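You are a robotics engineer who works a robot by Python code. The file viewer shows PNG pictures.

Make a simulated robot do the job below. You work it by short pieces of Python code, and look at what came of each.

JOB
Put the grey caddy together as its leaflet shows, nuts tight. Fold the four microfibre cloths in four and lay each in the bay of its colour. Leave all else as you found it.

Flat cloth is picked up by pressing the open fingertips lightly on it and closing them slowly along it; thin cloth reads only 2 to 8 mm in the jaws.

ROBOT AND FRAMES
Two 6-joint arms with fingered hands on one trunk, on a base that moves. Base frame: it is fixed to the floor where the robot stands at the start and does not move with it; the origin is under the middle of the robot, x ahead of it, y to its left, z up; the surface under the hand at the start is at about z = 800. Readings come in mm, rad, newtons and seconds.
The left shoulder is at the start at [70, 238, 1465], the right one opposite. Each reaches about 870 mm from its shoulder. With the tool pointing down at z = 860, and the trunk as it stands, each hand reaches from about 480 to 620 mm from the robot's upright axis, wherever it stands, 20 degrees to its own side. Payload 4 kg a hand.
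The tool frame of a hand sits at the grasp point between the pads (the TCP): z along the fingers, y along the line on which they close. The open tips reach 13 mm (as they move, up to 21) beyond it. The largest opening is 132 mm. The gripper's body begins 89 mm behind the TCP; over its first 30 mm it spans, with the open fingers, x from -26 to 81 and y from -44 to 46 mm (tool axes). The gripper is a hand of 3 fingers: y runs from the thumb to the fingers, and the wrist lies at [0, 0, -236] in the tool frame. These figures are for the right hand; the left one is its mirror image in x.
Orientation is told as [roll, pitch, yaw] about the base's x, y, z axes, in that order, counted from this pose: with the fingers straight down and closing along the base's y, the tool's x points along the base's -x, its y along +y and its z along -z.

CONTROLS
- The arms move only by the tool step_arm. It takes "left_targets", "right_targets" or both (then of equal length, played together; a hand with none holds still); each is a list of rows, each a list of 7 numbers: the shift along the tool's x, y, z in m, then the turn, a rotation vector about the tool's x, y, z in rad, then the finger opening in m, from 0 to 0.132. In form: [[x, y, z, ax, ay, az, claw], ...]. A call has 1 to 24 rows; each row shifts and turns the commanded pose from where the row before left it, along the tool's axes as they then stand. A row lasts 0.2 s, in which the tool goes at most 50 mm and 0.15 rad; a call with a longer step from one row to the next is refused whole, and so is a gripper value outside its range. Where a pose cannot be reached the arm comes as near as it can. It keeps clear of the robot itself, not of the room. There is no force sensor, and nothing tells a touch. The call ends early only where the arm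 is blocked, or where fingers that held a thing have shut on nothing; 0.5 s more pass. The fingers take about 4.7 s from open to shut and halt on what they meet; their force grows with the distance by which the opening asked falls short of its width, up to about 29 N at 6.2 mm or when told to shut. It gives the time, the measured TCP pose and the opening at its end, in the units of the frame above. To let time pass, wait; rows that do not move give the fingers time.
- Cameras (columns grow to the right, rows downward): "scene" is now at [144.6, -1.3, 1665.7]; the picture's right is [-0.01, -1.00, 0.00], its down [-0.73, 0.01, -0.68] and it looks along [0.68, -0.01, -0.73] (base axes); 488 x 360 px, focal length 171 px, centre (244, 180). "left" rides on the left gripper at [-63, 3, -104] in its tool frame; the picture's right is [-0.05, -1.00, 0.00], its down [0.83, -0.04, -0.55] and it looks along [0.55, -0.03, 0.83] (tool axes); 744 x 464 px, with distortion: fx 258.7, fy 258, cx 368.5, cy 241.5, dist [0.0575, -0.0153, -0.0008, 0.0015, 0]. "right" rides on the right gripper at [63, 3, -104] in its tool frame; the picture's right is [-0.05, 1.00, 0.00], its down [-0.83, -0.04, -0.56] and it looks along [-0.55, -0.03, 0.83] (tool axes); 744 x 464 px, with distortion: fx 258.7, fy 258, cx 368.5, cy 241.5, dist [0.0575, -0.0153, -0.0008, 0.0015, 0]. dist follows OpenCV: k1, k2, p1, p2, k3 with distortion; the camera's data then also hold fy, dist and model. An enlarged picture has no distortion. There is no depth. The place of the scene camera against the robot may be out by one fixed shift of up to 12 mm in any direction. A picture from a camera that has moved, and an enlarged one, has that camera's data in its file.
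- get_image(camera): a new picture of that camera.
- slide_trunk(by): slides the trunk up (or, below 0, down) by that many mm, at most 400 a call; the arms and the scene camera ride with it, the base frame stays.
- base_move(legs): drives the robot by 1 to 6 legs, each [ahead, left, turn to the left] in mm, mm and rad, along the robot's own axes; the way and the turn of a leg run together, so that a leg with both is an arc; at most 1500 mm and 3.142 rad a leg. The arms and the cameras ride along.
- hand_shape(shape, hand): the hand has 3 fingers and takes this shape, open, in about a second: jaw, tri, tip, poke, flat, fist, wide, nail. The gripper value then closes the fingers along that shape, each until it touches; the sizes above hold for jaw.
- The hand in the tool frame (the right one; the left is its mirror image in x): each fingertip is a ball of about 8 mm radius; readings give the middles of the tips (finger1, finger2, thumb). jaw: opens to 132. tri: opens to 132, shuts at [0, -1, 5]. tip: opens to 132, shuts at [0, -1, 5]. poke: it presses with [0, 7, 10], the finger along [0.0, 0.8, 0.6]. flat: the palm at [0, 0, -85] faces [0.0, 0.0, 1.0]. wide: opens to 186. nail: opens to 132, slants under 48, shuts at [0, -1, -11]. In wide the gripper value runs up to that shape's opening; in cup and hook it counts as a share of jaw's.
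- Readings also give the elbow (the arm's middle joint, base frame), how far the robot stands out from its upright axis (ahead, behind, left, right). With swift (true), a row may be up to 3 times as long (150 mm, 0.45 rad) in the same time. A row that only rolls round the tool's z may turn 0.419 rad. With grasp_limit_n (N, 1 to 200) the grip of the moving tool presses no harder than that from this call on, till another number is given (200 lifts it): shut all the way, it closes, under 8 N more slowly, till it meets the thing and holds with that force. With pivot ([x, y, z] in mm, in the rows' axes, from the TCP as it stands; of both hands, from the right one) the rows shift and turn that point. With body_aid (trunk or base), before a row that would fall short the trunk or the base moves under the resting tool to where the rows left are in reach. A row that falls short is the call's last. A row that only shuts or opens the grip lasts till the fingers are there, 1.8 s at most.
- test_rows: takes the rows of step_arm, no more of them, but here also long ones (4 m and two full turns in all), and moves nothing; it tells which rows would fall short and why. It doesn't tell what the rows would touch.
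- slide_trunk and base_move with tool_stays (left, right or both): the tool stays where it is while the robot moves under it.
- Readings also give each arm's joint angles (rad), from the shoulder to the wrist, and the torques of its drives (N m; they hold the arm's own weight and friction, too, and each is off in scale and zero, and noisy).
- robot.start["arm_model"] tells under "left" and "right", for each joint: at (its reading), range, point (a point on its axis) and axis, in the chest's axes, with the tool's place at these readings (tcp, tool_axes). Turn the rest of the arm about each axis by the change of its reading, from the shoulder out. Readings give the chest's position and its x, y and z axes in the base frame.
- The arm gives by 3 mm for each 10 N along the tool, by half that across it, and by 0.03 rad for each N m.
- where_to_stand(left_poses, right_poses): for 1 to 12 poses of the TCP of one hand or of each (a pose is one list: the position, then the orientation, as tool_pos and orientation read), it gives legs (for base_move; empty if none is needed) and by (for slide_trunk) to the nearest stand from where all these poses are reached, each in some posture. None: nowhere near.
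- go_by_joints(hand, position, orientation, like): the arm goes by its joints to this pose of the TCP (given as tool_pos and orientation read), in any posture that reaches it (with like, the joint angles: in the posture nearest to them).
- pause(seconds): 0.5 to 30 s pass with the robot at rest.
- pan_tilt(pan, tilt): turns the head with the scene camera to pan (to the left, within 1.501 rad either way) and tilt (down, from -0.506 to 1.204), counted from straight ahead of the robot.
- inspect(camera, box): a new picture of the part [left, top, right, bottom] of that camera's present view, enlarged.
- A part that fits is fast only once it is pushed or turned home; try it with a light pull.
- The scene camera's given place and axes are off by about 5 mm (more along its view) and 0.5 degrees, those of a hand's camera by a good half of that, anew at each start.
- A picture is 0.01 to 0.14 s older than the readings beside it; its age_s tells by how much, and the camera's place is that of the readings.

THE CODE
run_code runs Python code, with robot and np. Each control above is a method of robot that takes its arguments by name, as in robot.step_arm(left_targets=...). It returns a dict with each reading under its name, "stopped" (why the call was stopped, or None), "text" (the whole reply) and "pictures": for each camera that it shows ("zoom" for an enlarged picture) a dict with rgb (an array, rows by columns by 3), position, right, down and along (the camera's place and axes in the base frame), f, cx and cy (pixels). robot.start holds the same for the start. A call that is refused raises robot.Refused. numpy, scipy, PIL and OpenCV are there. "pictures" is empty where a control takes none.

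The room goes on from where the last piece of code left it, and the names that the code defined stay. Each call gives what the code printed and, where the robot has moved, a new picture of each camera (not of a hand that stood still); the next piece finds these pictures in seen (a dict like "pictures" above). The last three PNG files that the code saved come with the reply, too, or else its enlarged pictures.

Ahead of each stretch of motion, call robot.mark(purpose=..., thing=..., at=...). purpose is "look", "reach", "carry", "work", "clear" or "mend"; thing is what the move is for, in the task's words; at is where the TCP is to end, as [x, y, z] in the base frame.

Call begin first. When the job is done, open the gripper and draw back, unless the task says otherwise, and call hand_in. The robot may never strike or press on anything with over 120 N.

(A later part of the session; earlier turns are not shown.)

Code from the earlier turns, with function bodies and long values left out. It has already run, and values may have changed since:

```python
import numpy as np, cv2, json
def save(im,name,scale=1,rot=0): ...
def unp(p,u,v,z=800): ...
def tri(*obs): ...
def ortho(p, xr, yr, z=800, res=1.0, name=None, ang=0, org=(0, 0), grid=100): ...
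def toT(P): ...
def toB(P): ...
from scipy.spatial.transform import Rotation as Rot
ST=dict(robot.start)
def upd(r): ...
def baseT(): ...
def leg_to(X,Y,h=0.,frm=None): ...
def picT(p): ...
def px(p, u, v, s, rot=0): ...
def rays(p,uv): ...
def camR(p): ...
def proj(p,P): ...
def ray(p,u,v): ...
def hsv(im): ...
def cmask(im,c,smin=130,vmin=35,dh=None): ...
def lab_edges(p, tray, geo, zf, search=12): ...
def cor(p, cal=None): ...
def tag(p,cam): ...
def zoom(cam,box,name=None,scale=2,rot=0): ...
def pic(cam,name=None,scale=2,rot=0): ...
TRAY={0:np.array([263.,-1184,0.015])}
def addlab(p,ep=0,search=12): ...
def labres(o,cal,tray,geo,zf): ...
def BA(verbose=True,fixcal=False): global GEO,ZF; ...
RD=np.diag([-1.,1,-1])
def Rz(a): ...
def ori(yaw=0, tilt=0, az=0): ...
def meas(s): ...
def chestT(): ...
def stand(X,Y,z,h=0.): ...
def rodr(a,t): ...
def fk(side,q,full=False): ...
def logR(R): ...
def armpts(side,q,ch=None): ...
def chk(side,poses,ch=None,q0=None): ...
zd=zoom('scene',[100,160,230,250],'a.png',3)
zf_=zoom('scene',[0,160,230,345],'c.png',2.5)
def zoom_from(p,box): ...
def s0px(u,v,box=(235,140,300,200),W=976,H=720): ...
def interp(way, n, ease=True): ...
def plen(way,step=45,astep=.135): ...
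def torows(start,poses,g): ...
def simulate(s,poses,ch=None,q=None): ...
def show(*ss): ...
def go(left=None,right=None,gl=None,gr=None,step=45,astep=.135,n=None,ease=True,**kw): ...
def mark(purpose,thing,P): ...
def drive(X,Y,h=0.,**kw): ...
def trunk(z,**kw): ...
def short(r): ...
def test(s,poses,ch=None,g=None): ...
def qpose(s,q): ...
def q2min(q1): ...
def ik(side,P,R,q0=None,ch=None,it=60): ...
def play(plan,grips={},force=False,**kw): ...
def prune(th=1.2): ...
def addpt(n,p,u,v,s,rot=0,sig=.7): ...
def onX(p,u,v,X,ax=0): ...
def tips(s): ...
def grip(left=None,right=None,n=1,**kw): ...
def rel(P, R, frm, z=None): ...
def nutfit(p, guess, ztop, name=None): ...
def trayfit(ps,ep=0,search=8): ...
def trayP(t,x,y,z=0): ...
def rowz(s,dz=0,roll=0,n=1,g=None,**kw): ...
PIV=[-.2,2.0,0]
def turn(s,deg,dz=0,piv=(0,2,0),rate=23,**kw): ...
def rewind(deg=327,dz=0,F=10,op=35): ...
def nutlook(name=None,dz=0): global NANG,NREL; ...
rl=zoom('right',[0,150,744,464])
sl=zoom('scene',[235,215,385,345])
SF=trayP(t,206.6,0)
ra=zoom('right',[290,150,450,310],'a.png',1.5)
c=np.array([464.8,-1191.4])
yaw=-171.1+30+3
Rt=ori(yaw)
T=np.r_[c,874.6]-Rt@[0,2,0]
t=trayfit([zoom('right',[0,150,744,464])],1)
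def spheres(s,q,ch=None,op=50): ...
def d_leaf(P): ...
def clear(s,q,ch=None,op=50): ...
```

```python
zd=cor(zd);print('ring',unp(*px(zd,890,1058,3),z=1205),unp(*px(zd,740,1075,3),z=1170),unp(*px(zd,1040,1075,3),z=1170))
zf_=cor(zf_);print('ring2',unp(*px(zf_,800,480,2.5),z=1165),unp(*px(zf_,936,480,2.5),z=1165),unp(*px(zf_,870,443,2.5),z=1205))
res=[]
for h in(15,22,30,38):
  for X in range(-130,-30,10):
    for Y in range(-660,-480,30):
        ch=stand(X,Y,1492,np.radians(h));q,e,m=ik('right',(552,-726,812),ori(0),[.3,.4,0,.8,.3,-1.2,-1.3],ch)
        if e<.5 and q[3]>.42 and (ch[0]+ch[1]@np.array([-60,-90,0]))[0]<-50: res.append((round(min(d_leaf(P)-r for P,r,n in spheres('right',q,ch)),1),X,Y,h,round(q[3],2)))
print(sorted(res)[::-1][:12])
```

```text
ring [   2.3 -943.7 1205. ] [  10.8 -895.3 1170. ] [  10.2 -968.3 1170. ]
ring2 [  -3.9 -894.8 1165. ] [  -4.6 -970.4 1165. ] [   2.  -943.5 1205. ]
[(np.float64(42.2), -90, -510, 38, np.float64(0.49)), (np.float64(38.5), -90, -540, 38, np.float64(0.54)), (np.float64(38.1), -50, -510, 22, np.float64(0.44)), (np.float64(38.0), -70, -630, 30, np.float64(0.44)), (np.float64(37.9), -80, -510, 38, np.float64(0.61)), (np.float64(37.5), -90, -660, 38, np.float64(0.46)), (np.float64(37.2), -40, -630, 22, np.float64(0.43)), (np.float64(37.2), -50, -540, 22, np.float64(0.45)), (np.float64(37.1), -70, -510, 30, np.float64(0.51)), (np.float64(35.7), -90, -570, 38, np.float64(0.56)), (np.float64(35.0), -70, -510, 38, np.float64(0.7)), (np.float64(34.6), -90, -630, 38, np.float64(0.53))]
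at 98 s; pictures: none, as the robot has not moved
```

```python
mark('clear','far nut',(465,-1191,1020))
grip(right=40)
trunk(1490)
D=(-46,-570,np.radians(22))
P,R=meas('right');T,Rt=rel((552,-726,1000),ori(88),D);print(P,T)
y0=Rot.from_matrix(R@RD).as_euler('xyz',degrees=True)[2]
mark('reach','second nut',(552,-726,1000))
way=[(P+(T-P)*k,ori(y0+(88-y0)*k)) for k in(.33,.66,1)]
go(right=way,gr=44,astep=.4,swift=True,ease=False)
drive(*D);show()
ra=zoom('right',[290,100,450,260],'a.png',1.5);print(nutfit(ra,(552,-726),814.6,'b.png'))
```

```text
[  463.8 -1189.3  1019. ] [  556. -1222.  1000.]
base [-45.288, -568.576, 0.38]
left [ 374.  -148.6 1270.5] rpy [  0.3 -43.8  21.4] grip 59.2 q [0.28, 0.01, 2.31, 0.01, -1.82, 1.57]
right [ 552.9 -730.6 1000.4] rpy [-0.  -0.1 88.2] grip 44.1 q [0.27, 0.35, 1.48, 0.35, -1.75, -2.76]
(array([ 552.5, -725.6]), np.float64(14.5), np.float64(0.2))
at 108 s; pictures: scene, right, left, a.png, b.png
```

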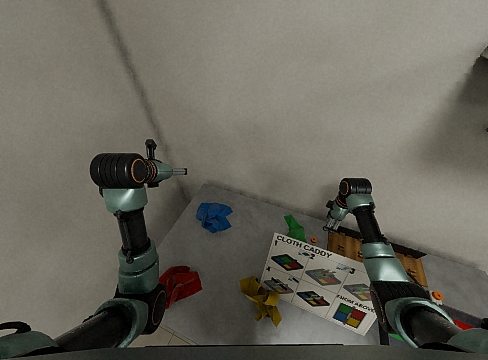

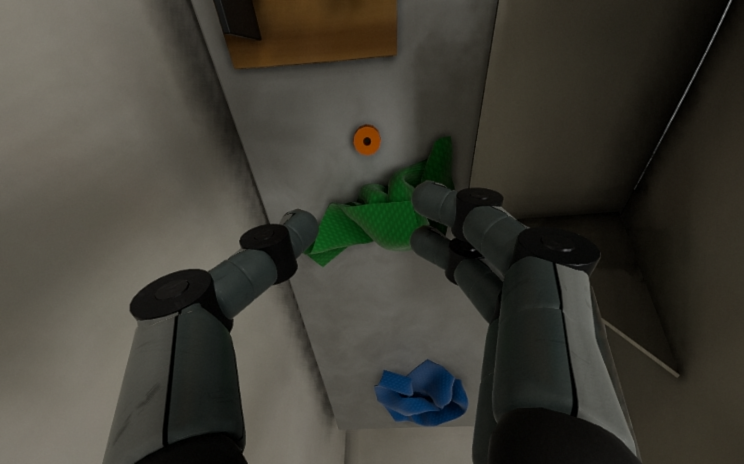

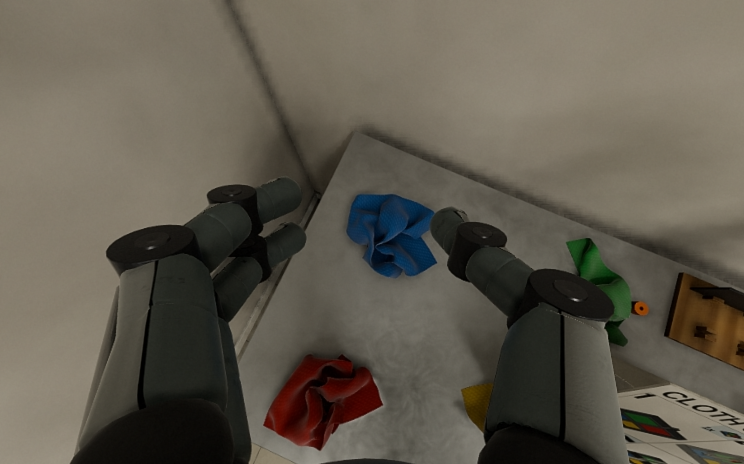

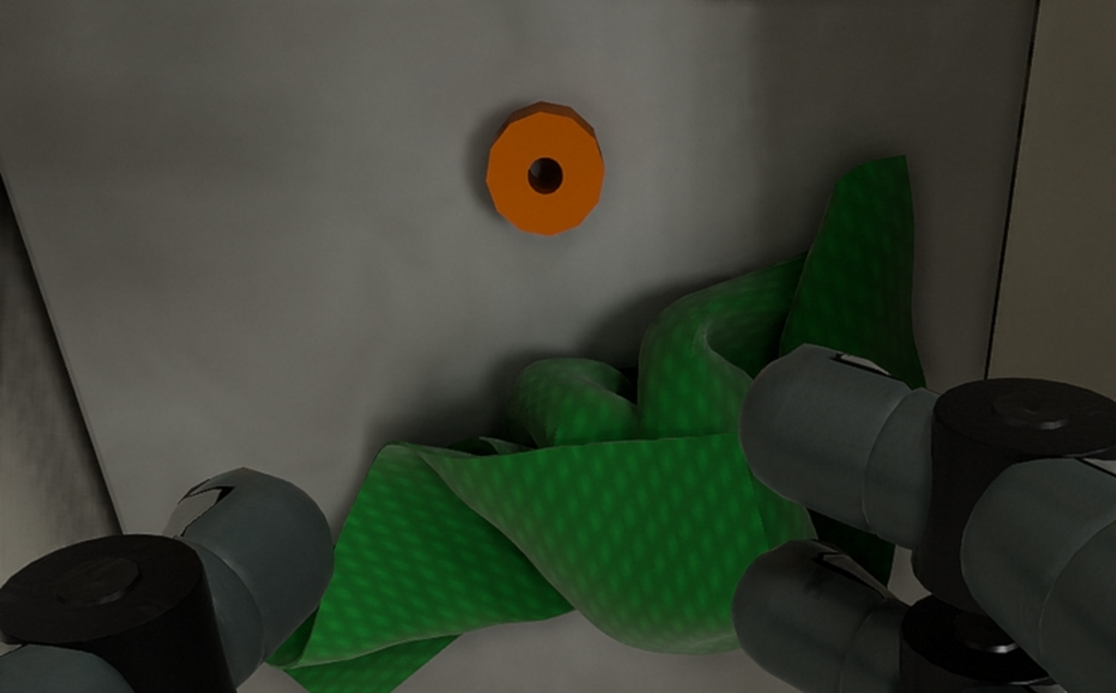

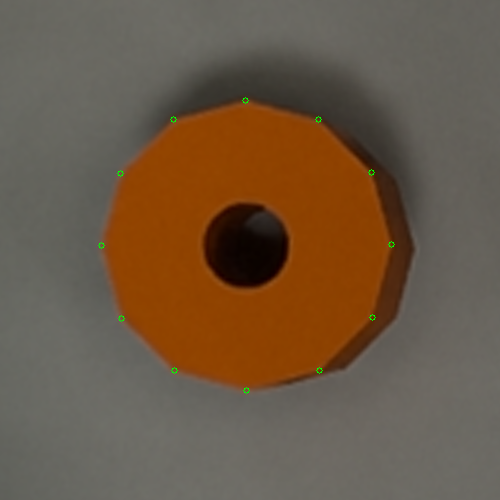

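```python
Rt=ori(75.2);NP=np.r_[552.5,-725.6,0]-Rt@[0,1.8,0]
print(clear('right',ik('right',NP+[0,0,813],Rt)[0]))
mark('reach','second nut',NP+[0,0,813])
go(right=[(NP+[0,0,900],Rt),(NP+[0,0,836],Rt)],gr=40,step=35)
show('right');print(clear('right',ST['right_joint angles']))
ra=zoom('right',[290,120,450,280]);c,r_,a=nutfit(ra,(552.5,-725.6),814.6);print(c,r_,a)
sa=zoom('scene',[280,200,420,320],'a.png',2);la=zoom('left',[560,200,744,464],'b.png',1.5)
```

```text
leaflet 30 (fore195) wall 74 (finger)
right [ 553.2 -724.5  836.6] rpy [ 0.2  0.1 75.4] grip 39.9 q [0.4, 0.23, 0.79, 0.22, -1.21, -2.68]
leaflet 31 (fore195) wall 77 (finger)
[ 551.8 -725.4] 14.45 29.8
at 109 s; pictures: scene, right, a.png, b.png
```

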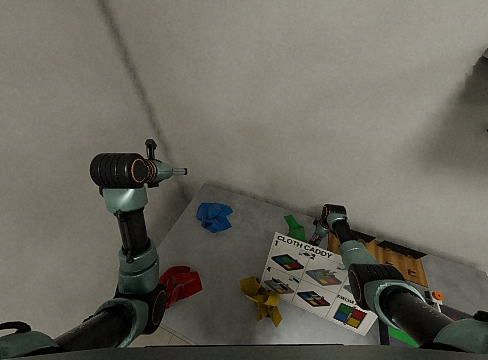

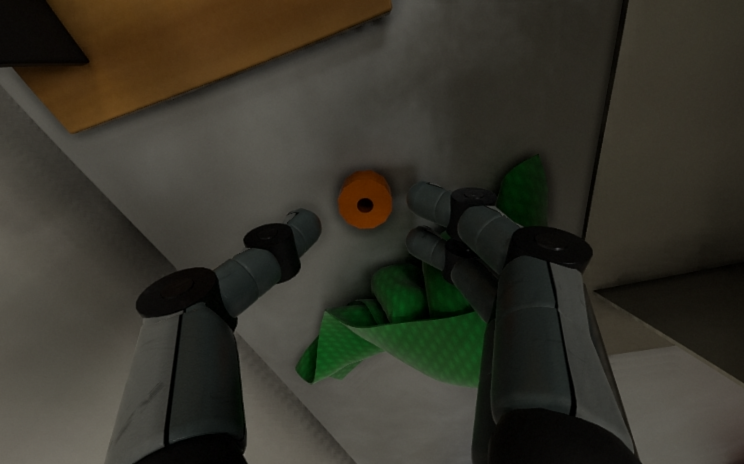

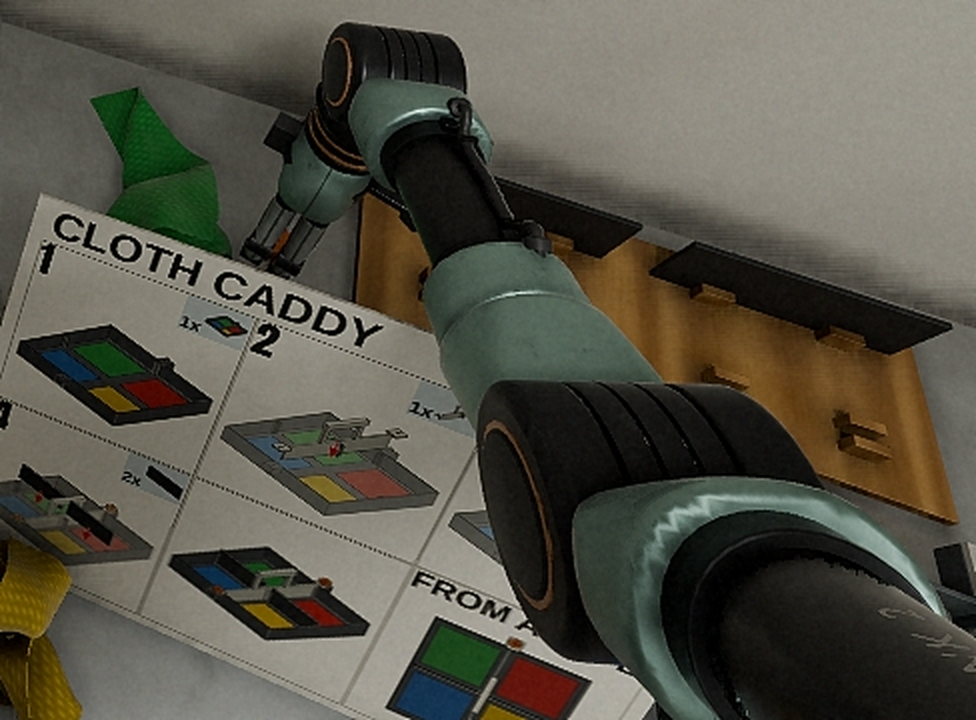

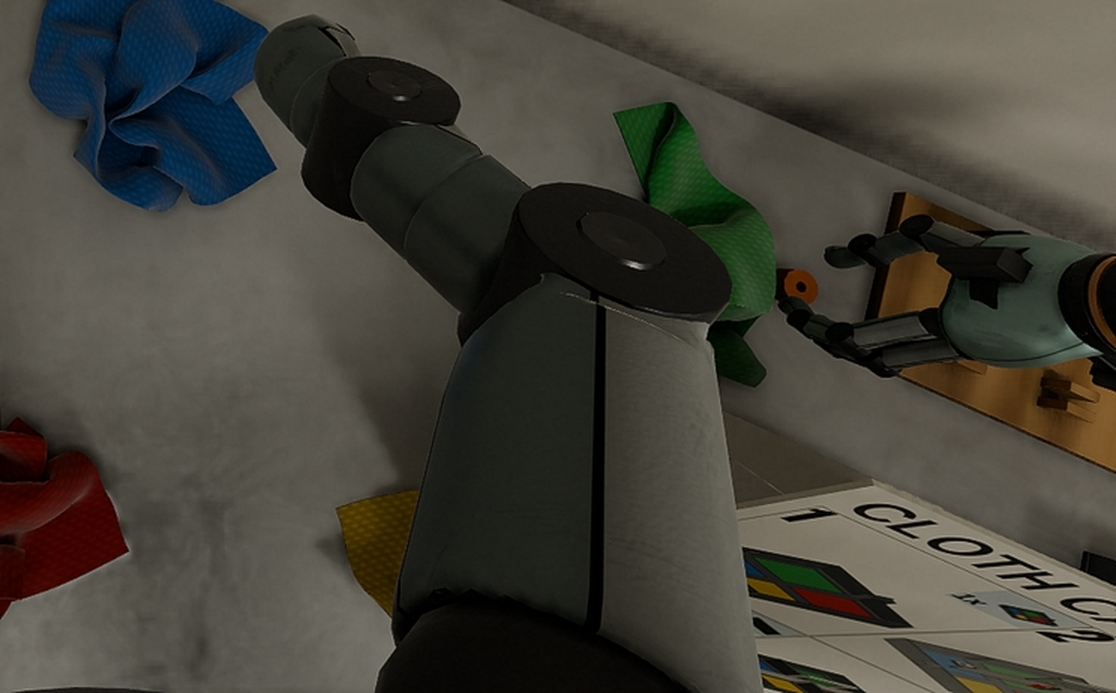

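```python
Rt=ori(75);NP=np.r_[c,0]-Rt@[0,1.8,0]
go(right=[(NP+[0,0,813],Rt)],gr=37,step=9)
show('right')
grip(right=0,grasp_limit_n=6);show('right')
P,R=meas('right');ra=zoom('right',[290,130,450,290],'a.png',1.5);c0,r0,a0=nutfit(ra,P+R@[0,2,0],814.8);NUT=R.T@(np.r_[c0,814.8]-P);print(c0,r0,a0,NUT)
if 19<ST['right_grip_width']<25:
    mark('carry','second nut',(552,-726,1000))
    play({'right':[(P+[0,0,z],R) for z in(8,16,26,45,75,110,145,172,186)]})
    show('right');ra=zoom('right',[290,130,450,290],'b.png',1.5)
```

```text
right [ 554.1 -725.6  814.2] rpy [-0.2 -0.1 74.9] grip 37.0 q [0.48, 0.22, 0.59, 0.22, -1.08, -2.7]
right [ 555.  -724.8  813.8] rpy [-0.2 -0.1 74.9] grip 23.5 q [0.48, 0.22, 0.58, 0.22, -1.07, -2.7]
[ 551.7 -725.6] 14.39 29.4 [ 1.6  3.  -1. ]
right [ 554.  -725.3  999.3] rpy [-0.3 -0.2 74.9] grip 21.2 q [0.28, 0.34, 1.47, 0.33, -1.74, -2.53]
at 114 s; pictures: scene, right, a.png, b.png
```

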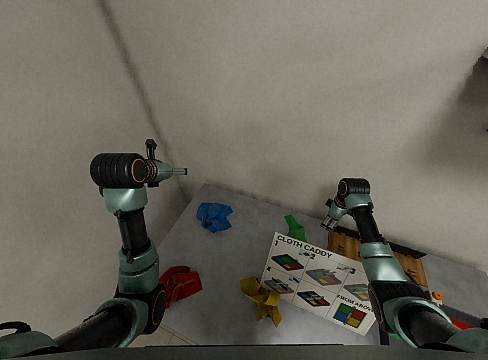

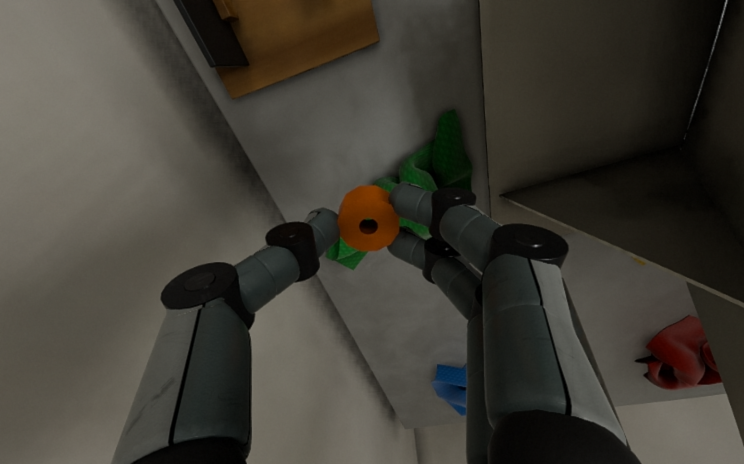

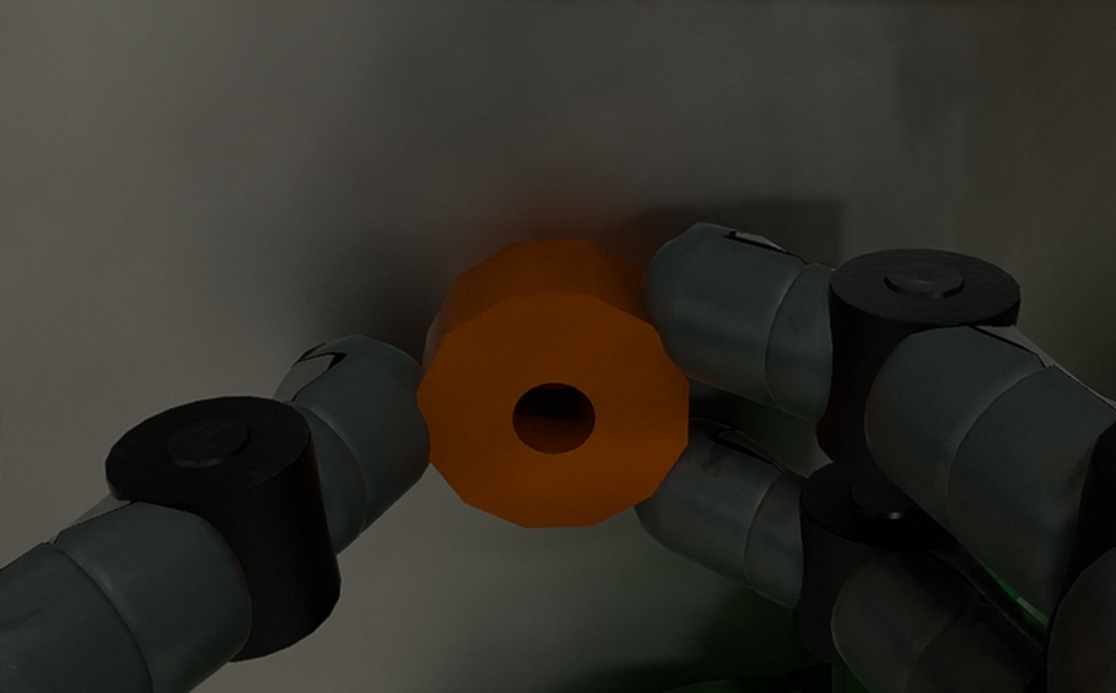

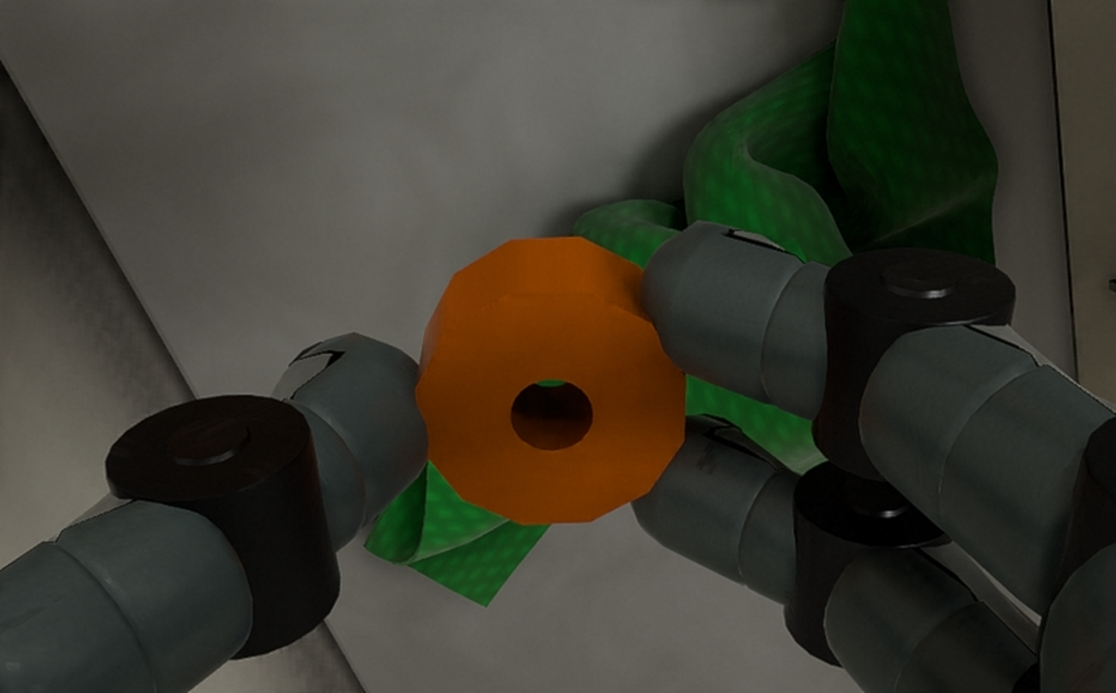

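```python
h=np.radians(22);mark('carry','second nut',(52,-1185,900))
r=upd(robot.base_move(legs=[leg_to(-75,-900,h),leg_to(-470,-990,h,frm=(-75,-900,h))]));print(baseT());show('right')
SN=trayP(TRAY[1],-207.4,0);print(SN)
Rt=ori(97);T=np.r_[SN[:2],897]-Rt@NUT
go(right=[(T+[8,0,50],ori(88)),(T,Rt)],step=30)
show('right')
ra=zoom('right',[290,130,450,290],'a.png',1.5);sa=zoom('scene',[290,240,370,300],'b.png',2)
rl=zoom('right',[0,0,372,400]);sl=zoom('scene',[250,170,380,290]);t=trayfit([rl],1);t2=trayfit([sl],1)
print(trayP(t,-207.4,0),trayP(t2,-207.4,0))
P,R=meas('right');print(nutfit(ra,P+R@NUT,(P+R@NUT)[2]),P+R@NUT)
```

```text
[ -477.5 -1000.      0.4]
right [  127.1 -1150.    998.8] rpy [-0.2 -0.1 75.4] grip 21.4 q [0.28, 0.34, 1.46, 0.33, -1.74, -2.54]
[   51.3 -1185.5     0. ]
right [   54.2 -1183.3   895.2] rpy [ 0.2  0.  96.7] grip 21.4 q [0.02, 0.35, 1.45, 0.35, -1.48, -2.92]
trayfit [257.8273, -1187.6347, -0.0106] n 53 med 0.26
trayfit [258.2944, -1187.4103, -0.0125] n 102 med 0.18
[   50.4 -1185.4     0. ] [   50.9 -1184.8     0. ]
(array([   51.9, -1185.6]), np.float64(14.23), np.float64(21.4)) [   51.4 -1185.2   896.2]
at 121 s; pictures: scene, right, left, a.png, b.png
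```

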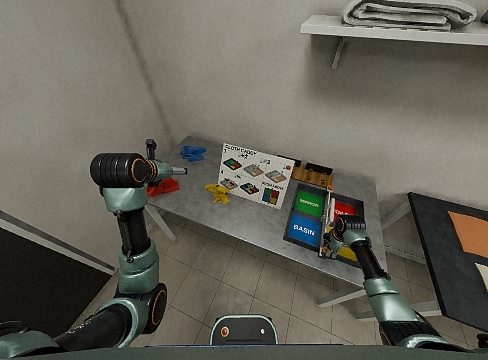

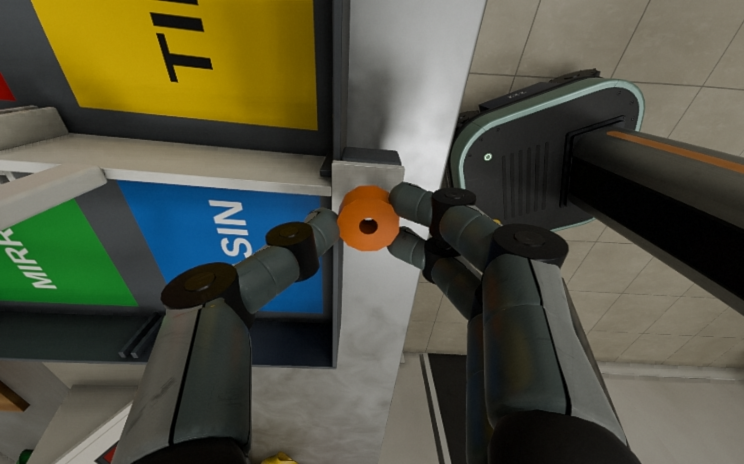

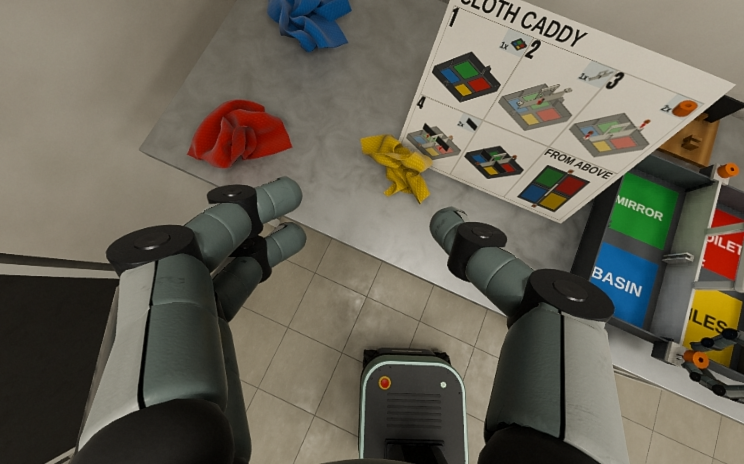

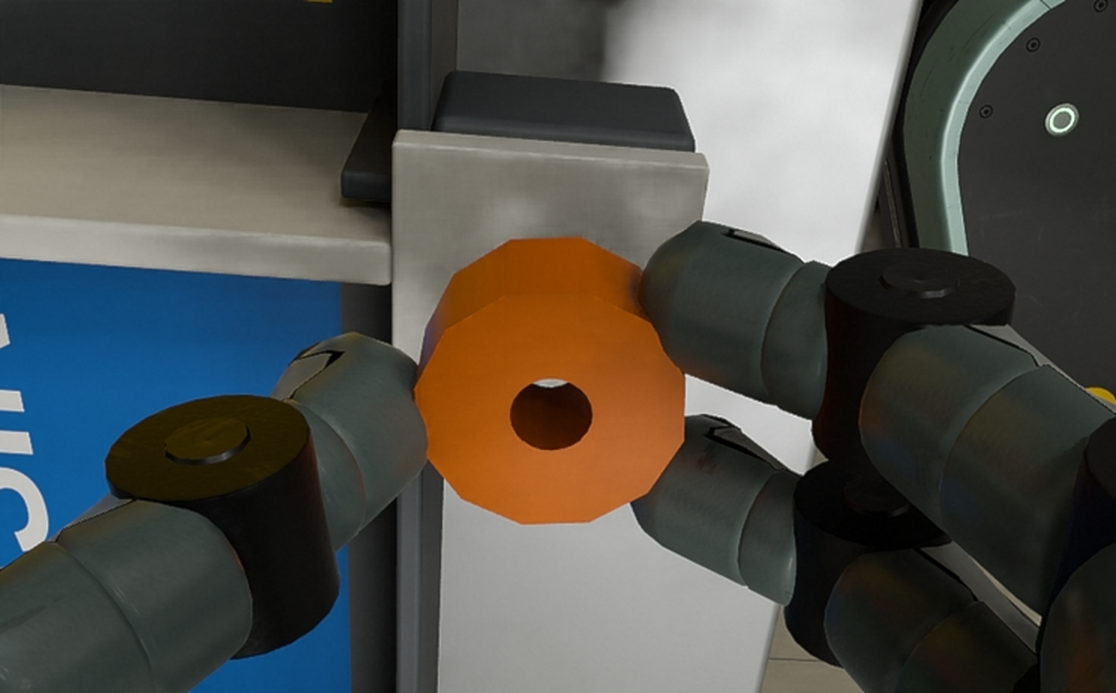

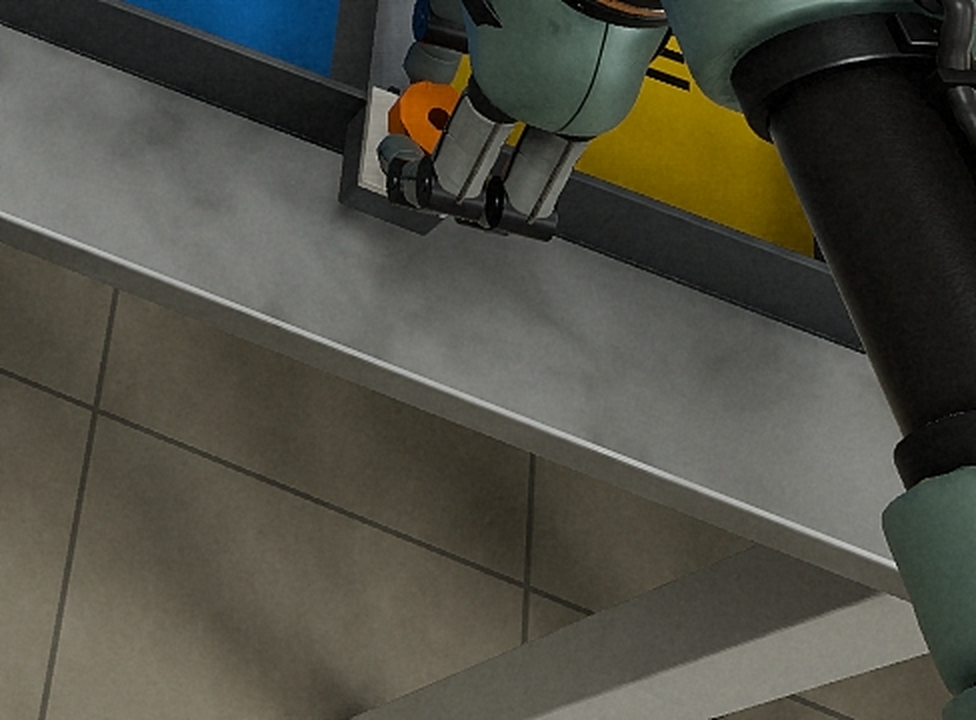

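```python
P,R=meas('right');Rt=ori(96.7);T=P+[-1.4,-.7,0]
mark('carry','second nut onto the near stud',(T[0],T[1],880))
go(right=[((T[0],T[1],888.5),Rt)],step=3.5,ease=False)
P,R=meas('right');print(P,T)
go(right=[((T[0],T[1],880),Rt)],step=3,ease=False)
show('right');print(ST['right_joint torques']);nutlook('a.png',dz=-1.5)
```

```text
[   53.1 -1184.3   888.8] [   52.8 -1184.    895.2]
right [   52.8 -1184.4   880.3] rpy [-0.2 -0.1 96.8] grip 21.4 q [0.02, 0.34, 1.4, 0.34, -1.43, -2.93]
[6.26, 3.16, -0.43, 5.52, 0.14, -0.02, 0.08]
  z 880.3 yaw 96.8 grip 21.4 tq7 0.08 nut [   50.6 -1185.8] 14.44 angle 21.2 rel 14.4
at 123 s; pictures: scene, right, a.png
```

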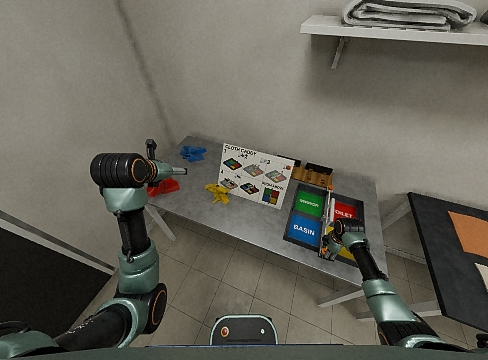

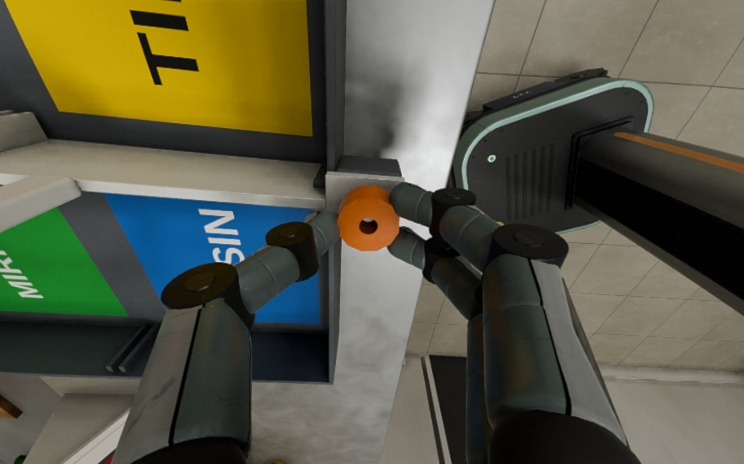

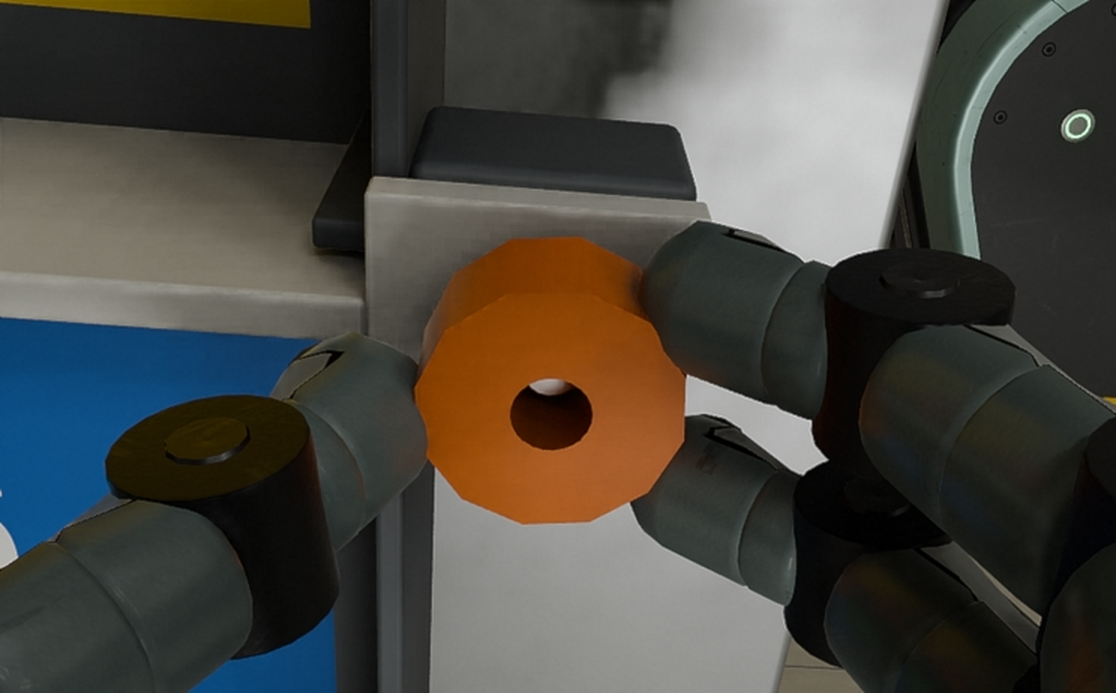

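```python
P,R=meas('right');PIV=list(R.T@(np.array([50.6,-1185.6,P[2]])-P));print(PIV)
mark('work','near nut (screw on)',P-[0,0,4])
rowz('right',2.0)
turn('right',120,0,PIV);nutlook(dz=-1.5)
rowz('right',.8)
turn('right',208,0,PIV);nutlook('a.png',dz=-1.5)
grip(right=36);turn('right',-326,0,PIV);nutlook('b.png',dz=-1.5)
```

```text
[np.float64(0.9727818284275268), np.float64(2.3408099189032088), np.float64(-0.011308871428788555)]
  z 878.4 yaw -23.2 grip 22.1 tq7 0.07 nut [   50.8 -1185.9] 14.5 angle 22.3 rel 15.5
  z 877.8 yaw 129.2 grip 20.6 tq7 0.04 nut [   50.6 -1186.1] 14.47 angle 24.7 rel 15.5
  z 877.0 yaw 95.0 grip 35.1 tq7 0.04 nut [   50.9 -1185.9] 14.61 angle 25.4 rel 20.4
at 133 s; pictures: scene, right, a.png, b.png
```

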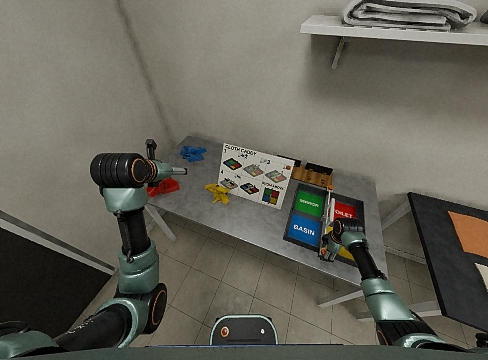

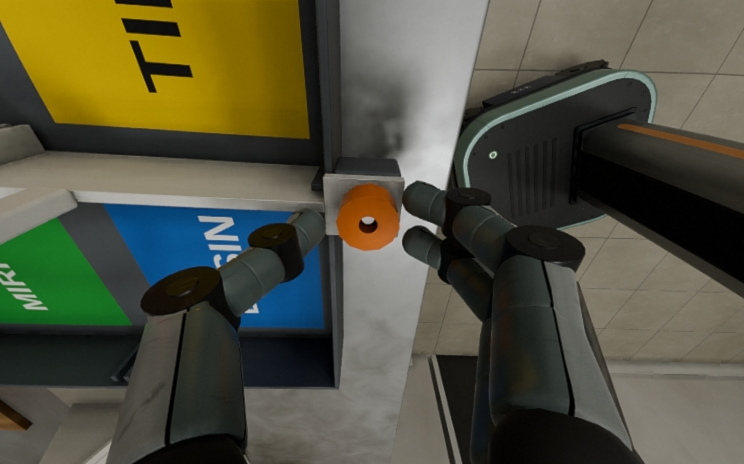

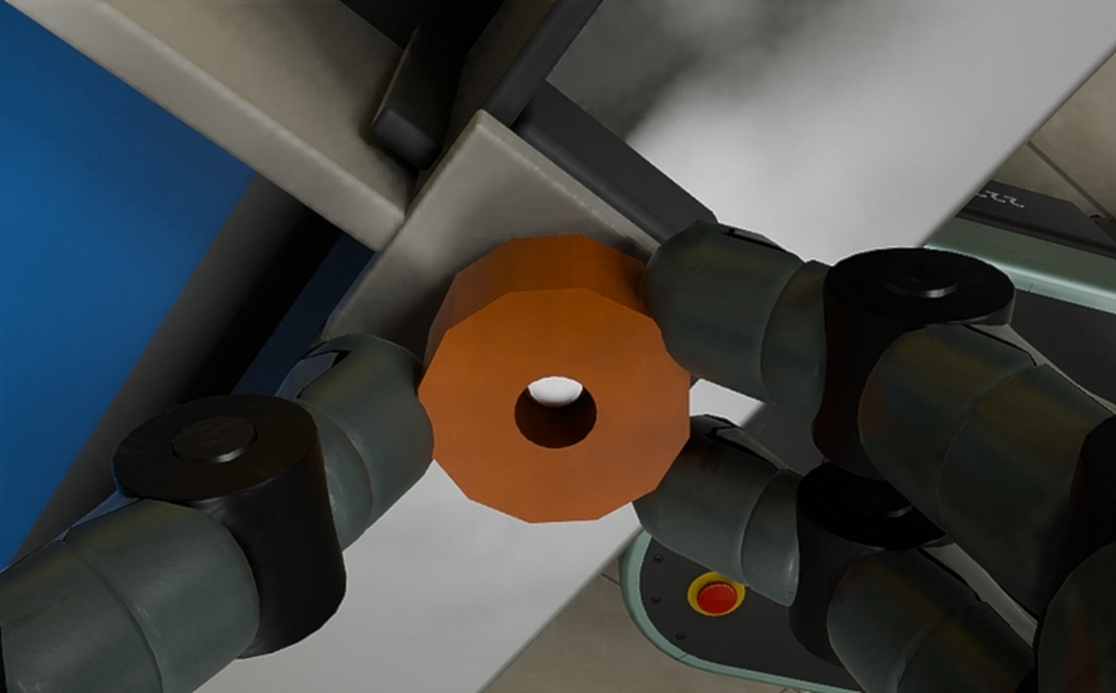

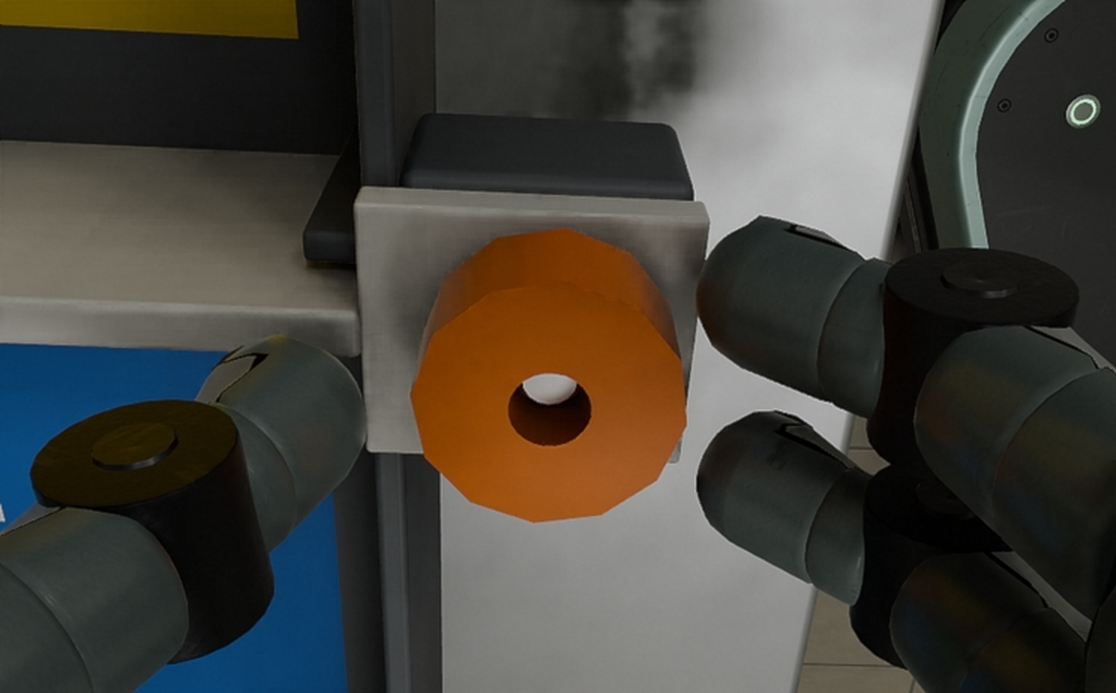

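```python
PIV=[0,2,0];Rt=ori(96.5);T=np.array([50.7,-1185.6,875])-Rt@PIV
go(right=[(T,Rt)],gr=32)
grip(right=0,grasp_limit_n=10);nutlook(dz=1)
turn('right',327,0,PIV);nutlook(dz=0)
rewind();nutlook(dz=0)
turn('right',327,0,PIV);nutlook('a.png',dz=-1)
```

```text
z 875.3 yaw 96.5 grip 21.6 tq7 0.04 nut [   50.7 -1186.1] 14.5 angle 24.7 rel 18.2
  z 875.3 yaw 130.1 grip 21.2 tq7 0.68 nut [   50.5 -1186.1] 14.49 angle 7.4 rel 27.3
  z 875.5 yaw 96.3 grip 20.2 tq7 0.02 nut [   50.4 -1185.7] 14.48 angle 7.8 rel 1.5
  z 875.4 yaw 129.3 grip 19.1 tq7 0.10 nut [   50.7 -1186. ] 14.42 angle 10.9 rel 1.6
at 147 s; pictures: scene, right, a.png
```

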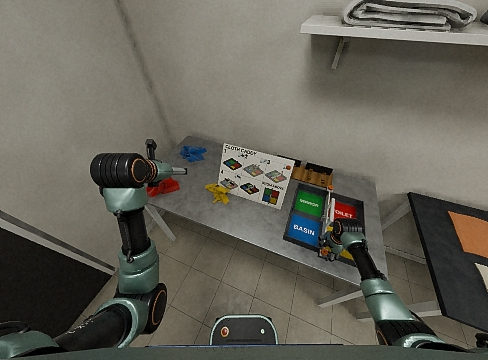

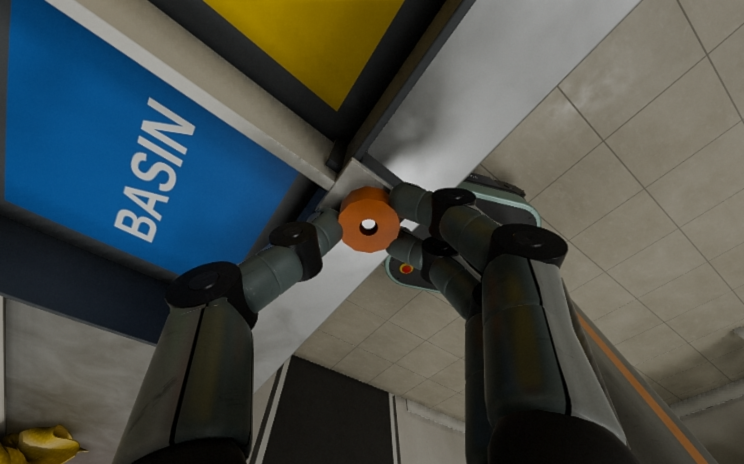

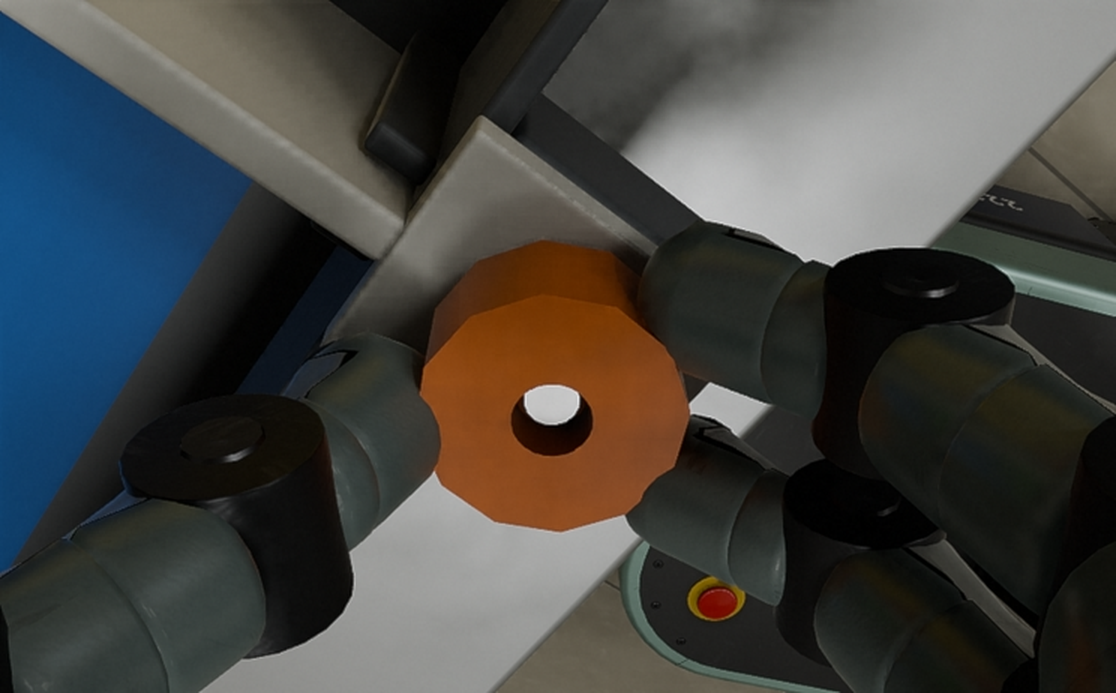

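```python
grip(right=35);turn('right',-258,0,PIV)
P,R=meas('right');e=np.array([50.6,-1185.6,874.8])-(P+R@PIV);print(e)
if np.linalg.norm(e[:2])>.6: go(right=[(P+e,R)],gr=32)
grip(right=0,grasp_limit_n=13);nutlook(dz=-1)
for d in(100,25,25,25,25):
    r0=NREL;turn('right',d,0,PIV,rate=13 if d<100 else 23);nutlook('a.png',dz=-1.5)
    if abs((NREL-r0+15)%30-15)>5: break
print(ST['right_fingertips'])
```

```text
[ 1.3 -4.2 -1.7]
  z 874.8 yaw 27.7 grip 21.6 tq7 0.02 nut [   47.8 -1186.9] 14.91 angle 11.2 rel 13.5
  z 874.0 yaw -71.9 grip 19.5 tq7 0.16 nut [   50.8 -1185.1] 13.92 angle 11.4 rel 23.3
[[12.6, 18.7, 2.5], [-11.9, 31.8, 5.9], [-0.4, -9.0, 3.9]]
at 156 s; pictures: scene, right, a.png
```

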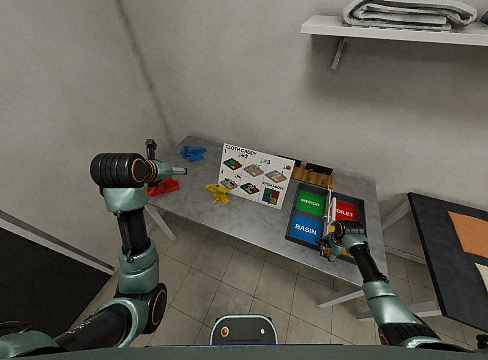

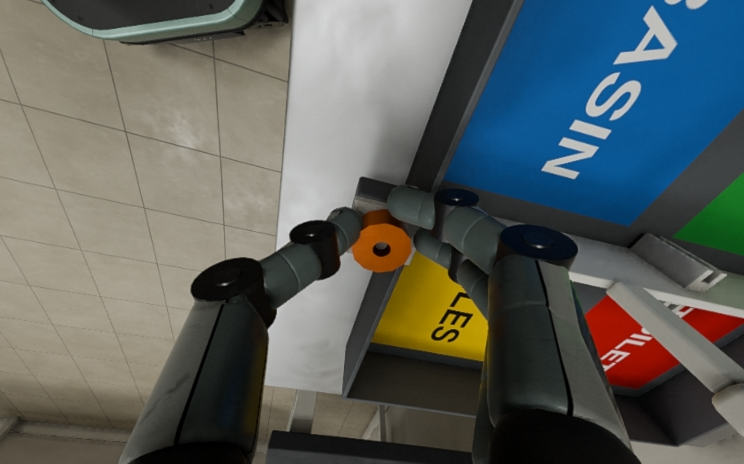

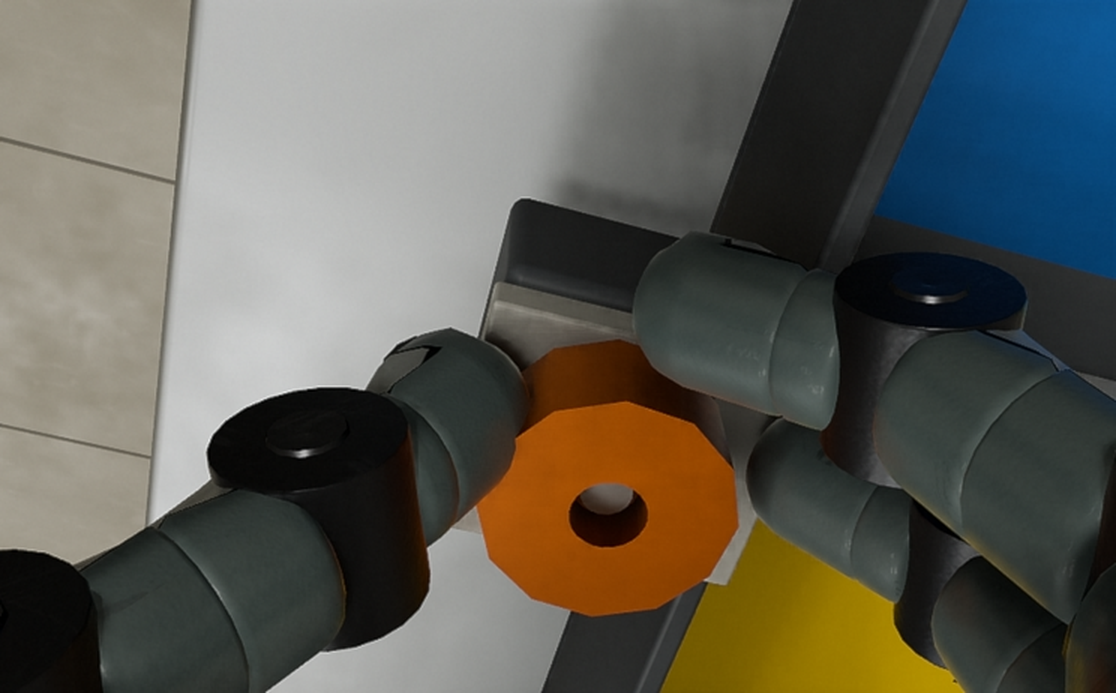

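```python
mark('mend','near nut (regrip)',meas('right')[0])
grip(right=44);show('right');print(tips('right'))
TRAY[2]=TRAY[1].copy();rl=zoom('right',[372,0,744,400]);sl=zoom('scene',[250,170,380,290]);t=trayfit([rl],2,14);t2=trayfit([sl],2,14);TRAY[2]=t
SN=trayP(t,-207.4,0);print(SN,trayP(t2,-207.4,0))
ra=zoom('right',[290,150,450,310],'a.png',1.5);nf=nutfit(ra,SN,874.5,'b.png');print(nf)
```

```text
right [   49.7 -1190.1   873.7] rpy [ -0.1  -0.2 -72.4] grip 49.4 q [0.02, 0.34, 1.38, 0.34, -1.41, 0.02]
[[   74.5 -1168.9   868.9]
 [   91.3 -1189.4   869.1]
 [   20.5 -1198.9   869.9]]
trayfit [266.0786, -1194.0644, 0.0003] n 50 med 0.23
trayfit [266.6936, -1192.8347, 0.0013] n 82 med 0.27
[   58.7 -1194.1     0. ] [   59.3 -1193.1     0. ]
(array([   59.6, -1195.3]), np.float64(14.62), np.float64(8.5))
at 161 s; pictures: scene, right, a.png, b.png
```

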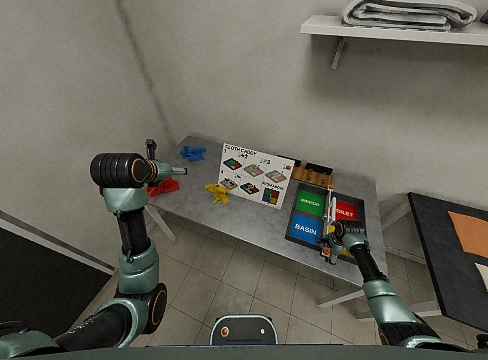

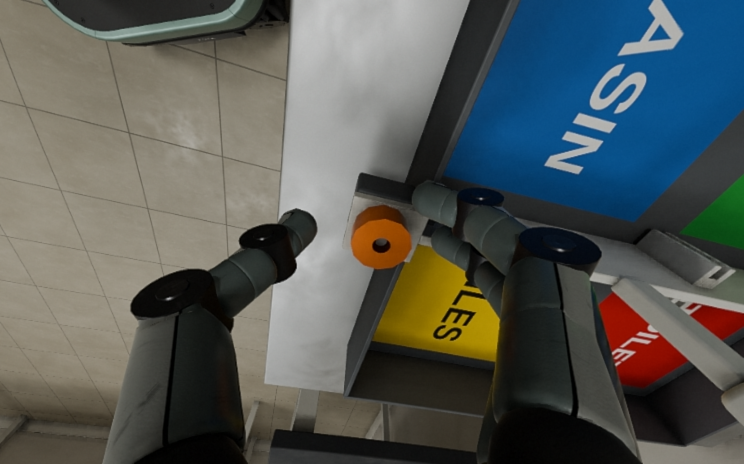

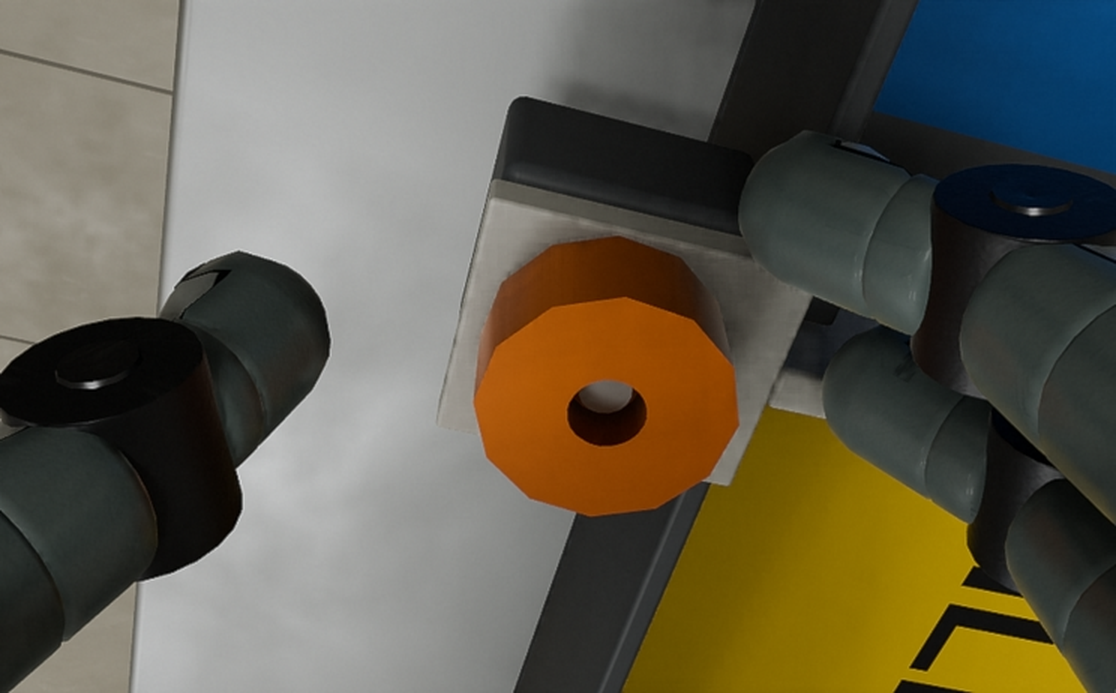

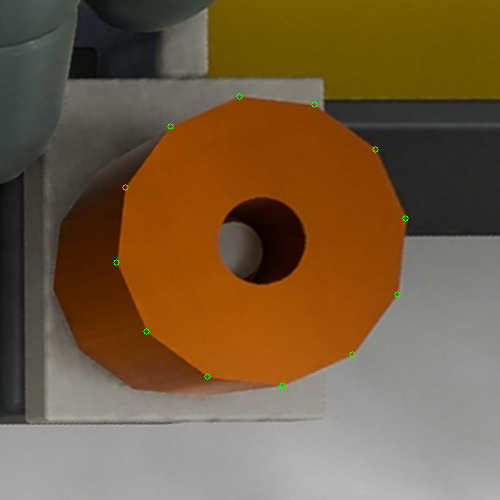

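```python
c=np.array([59.2,-1194.5]);Rt=ori(-36.5+2);T=np.r_[c,876.2]-Rt@PIV
P,R=meas('right')
go(right=[(P+[3,-1.5,4],R),(T+[0,0,1],ori(-50)),(T,Rt)],gr=37,step=5)
P,R=meas('right');print(P-T,tips('right'))
ra=zoom('right',[290,130,450,290]);nf=nutfit(ra,c,875);print(nf,R.T@(np.r_[nf[0],875]-P))
```

```text
[-0.4 -0.4  0. ] [[   62.4 -1168.4   870.8]
 [   82.3 -1182.2   870.9]
 [   42.2 -1218.7   871.7]]
(array([   59.4, -1194.8]), np.float64(14.56), np.float64(8.9)) [-0.5  2.4  1.2]
at 163 s; pictures: scene, right, 265_zoom.png
```

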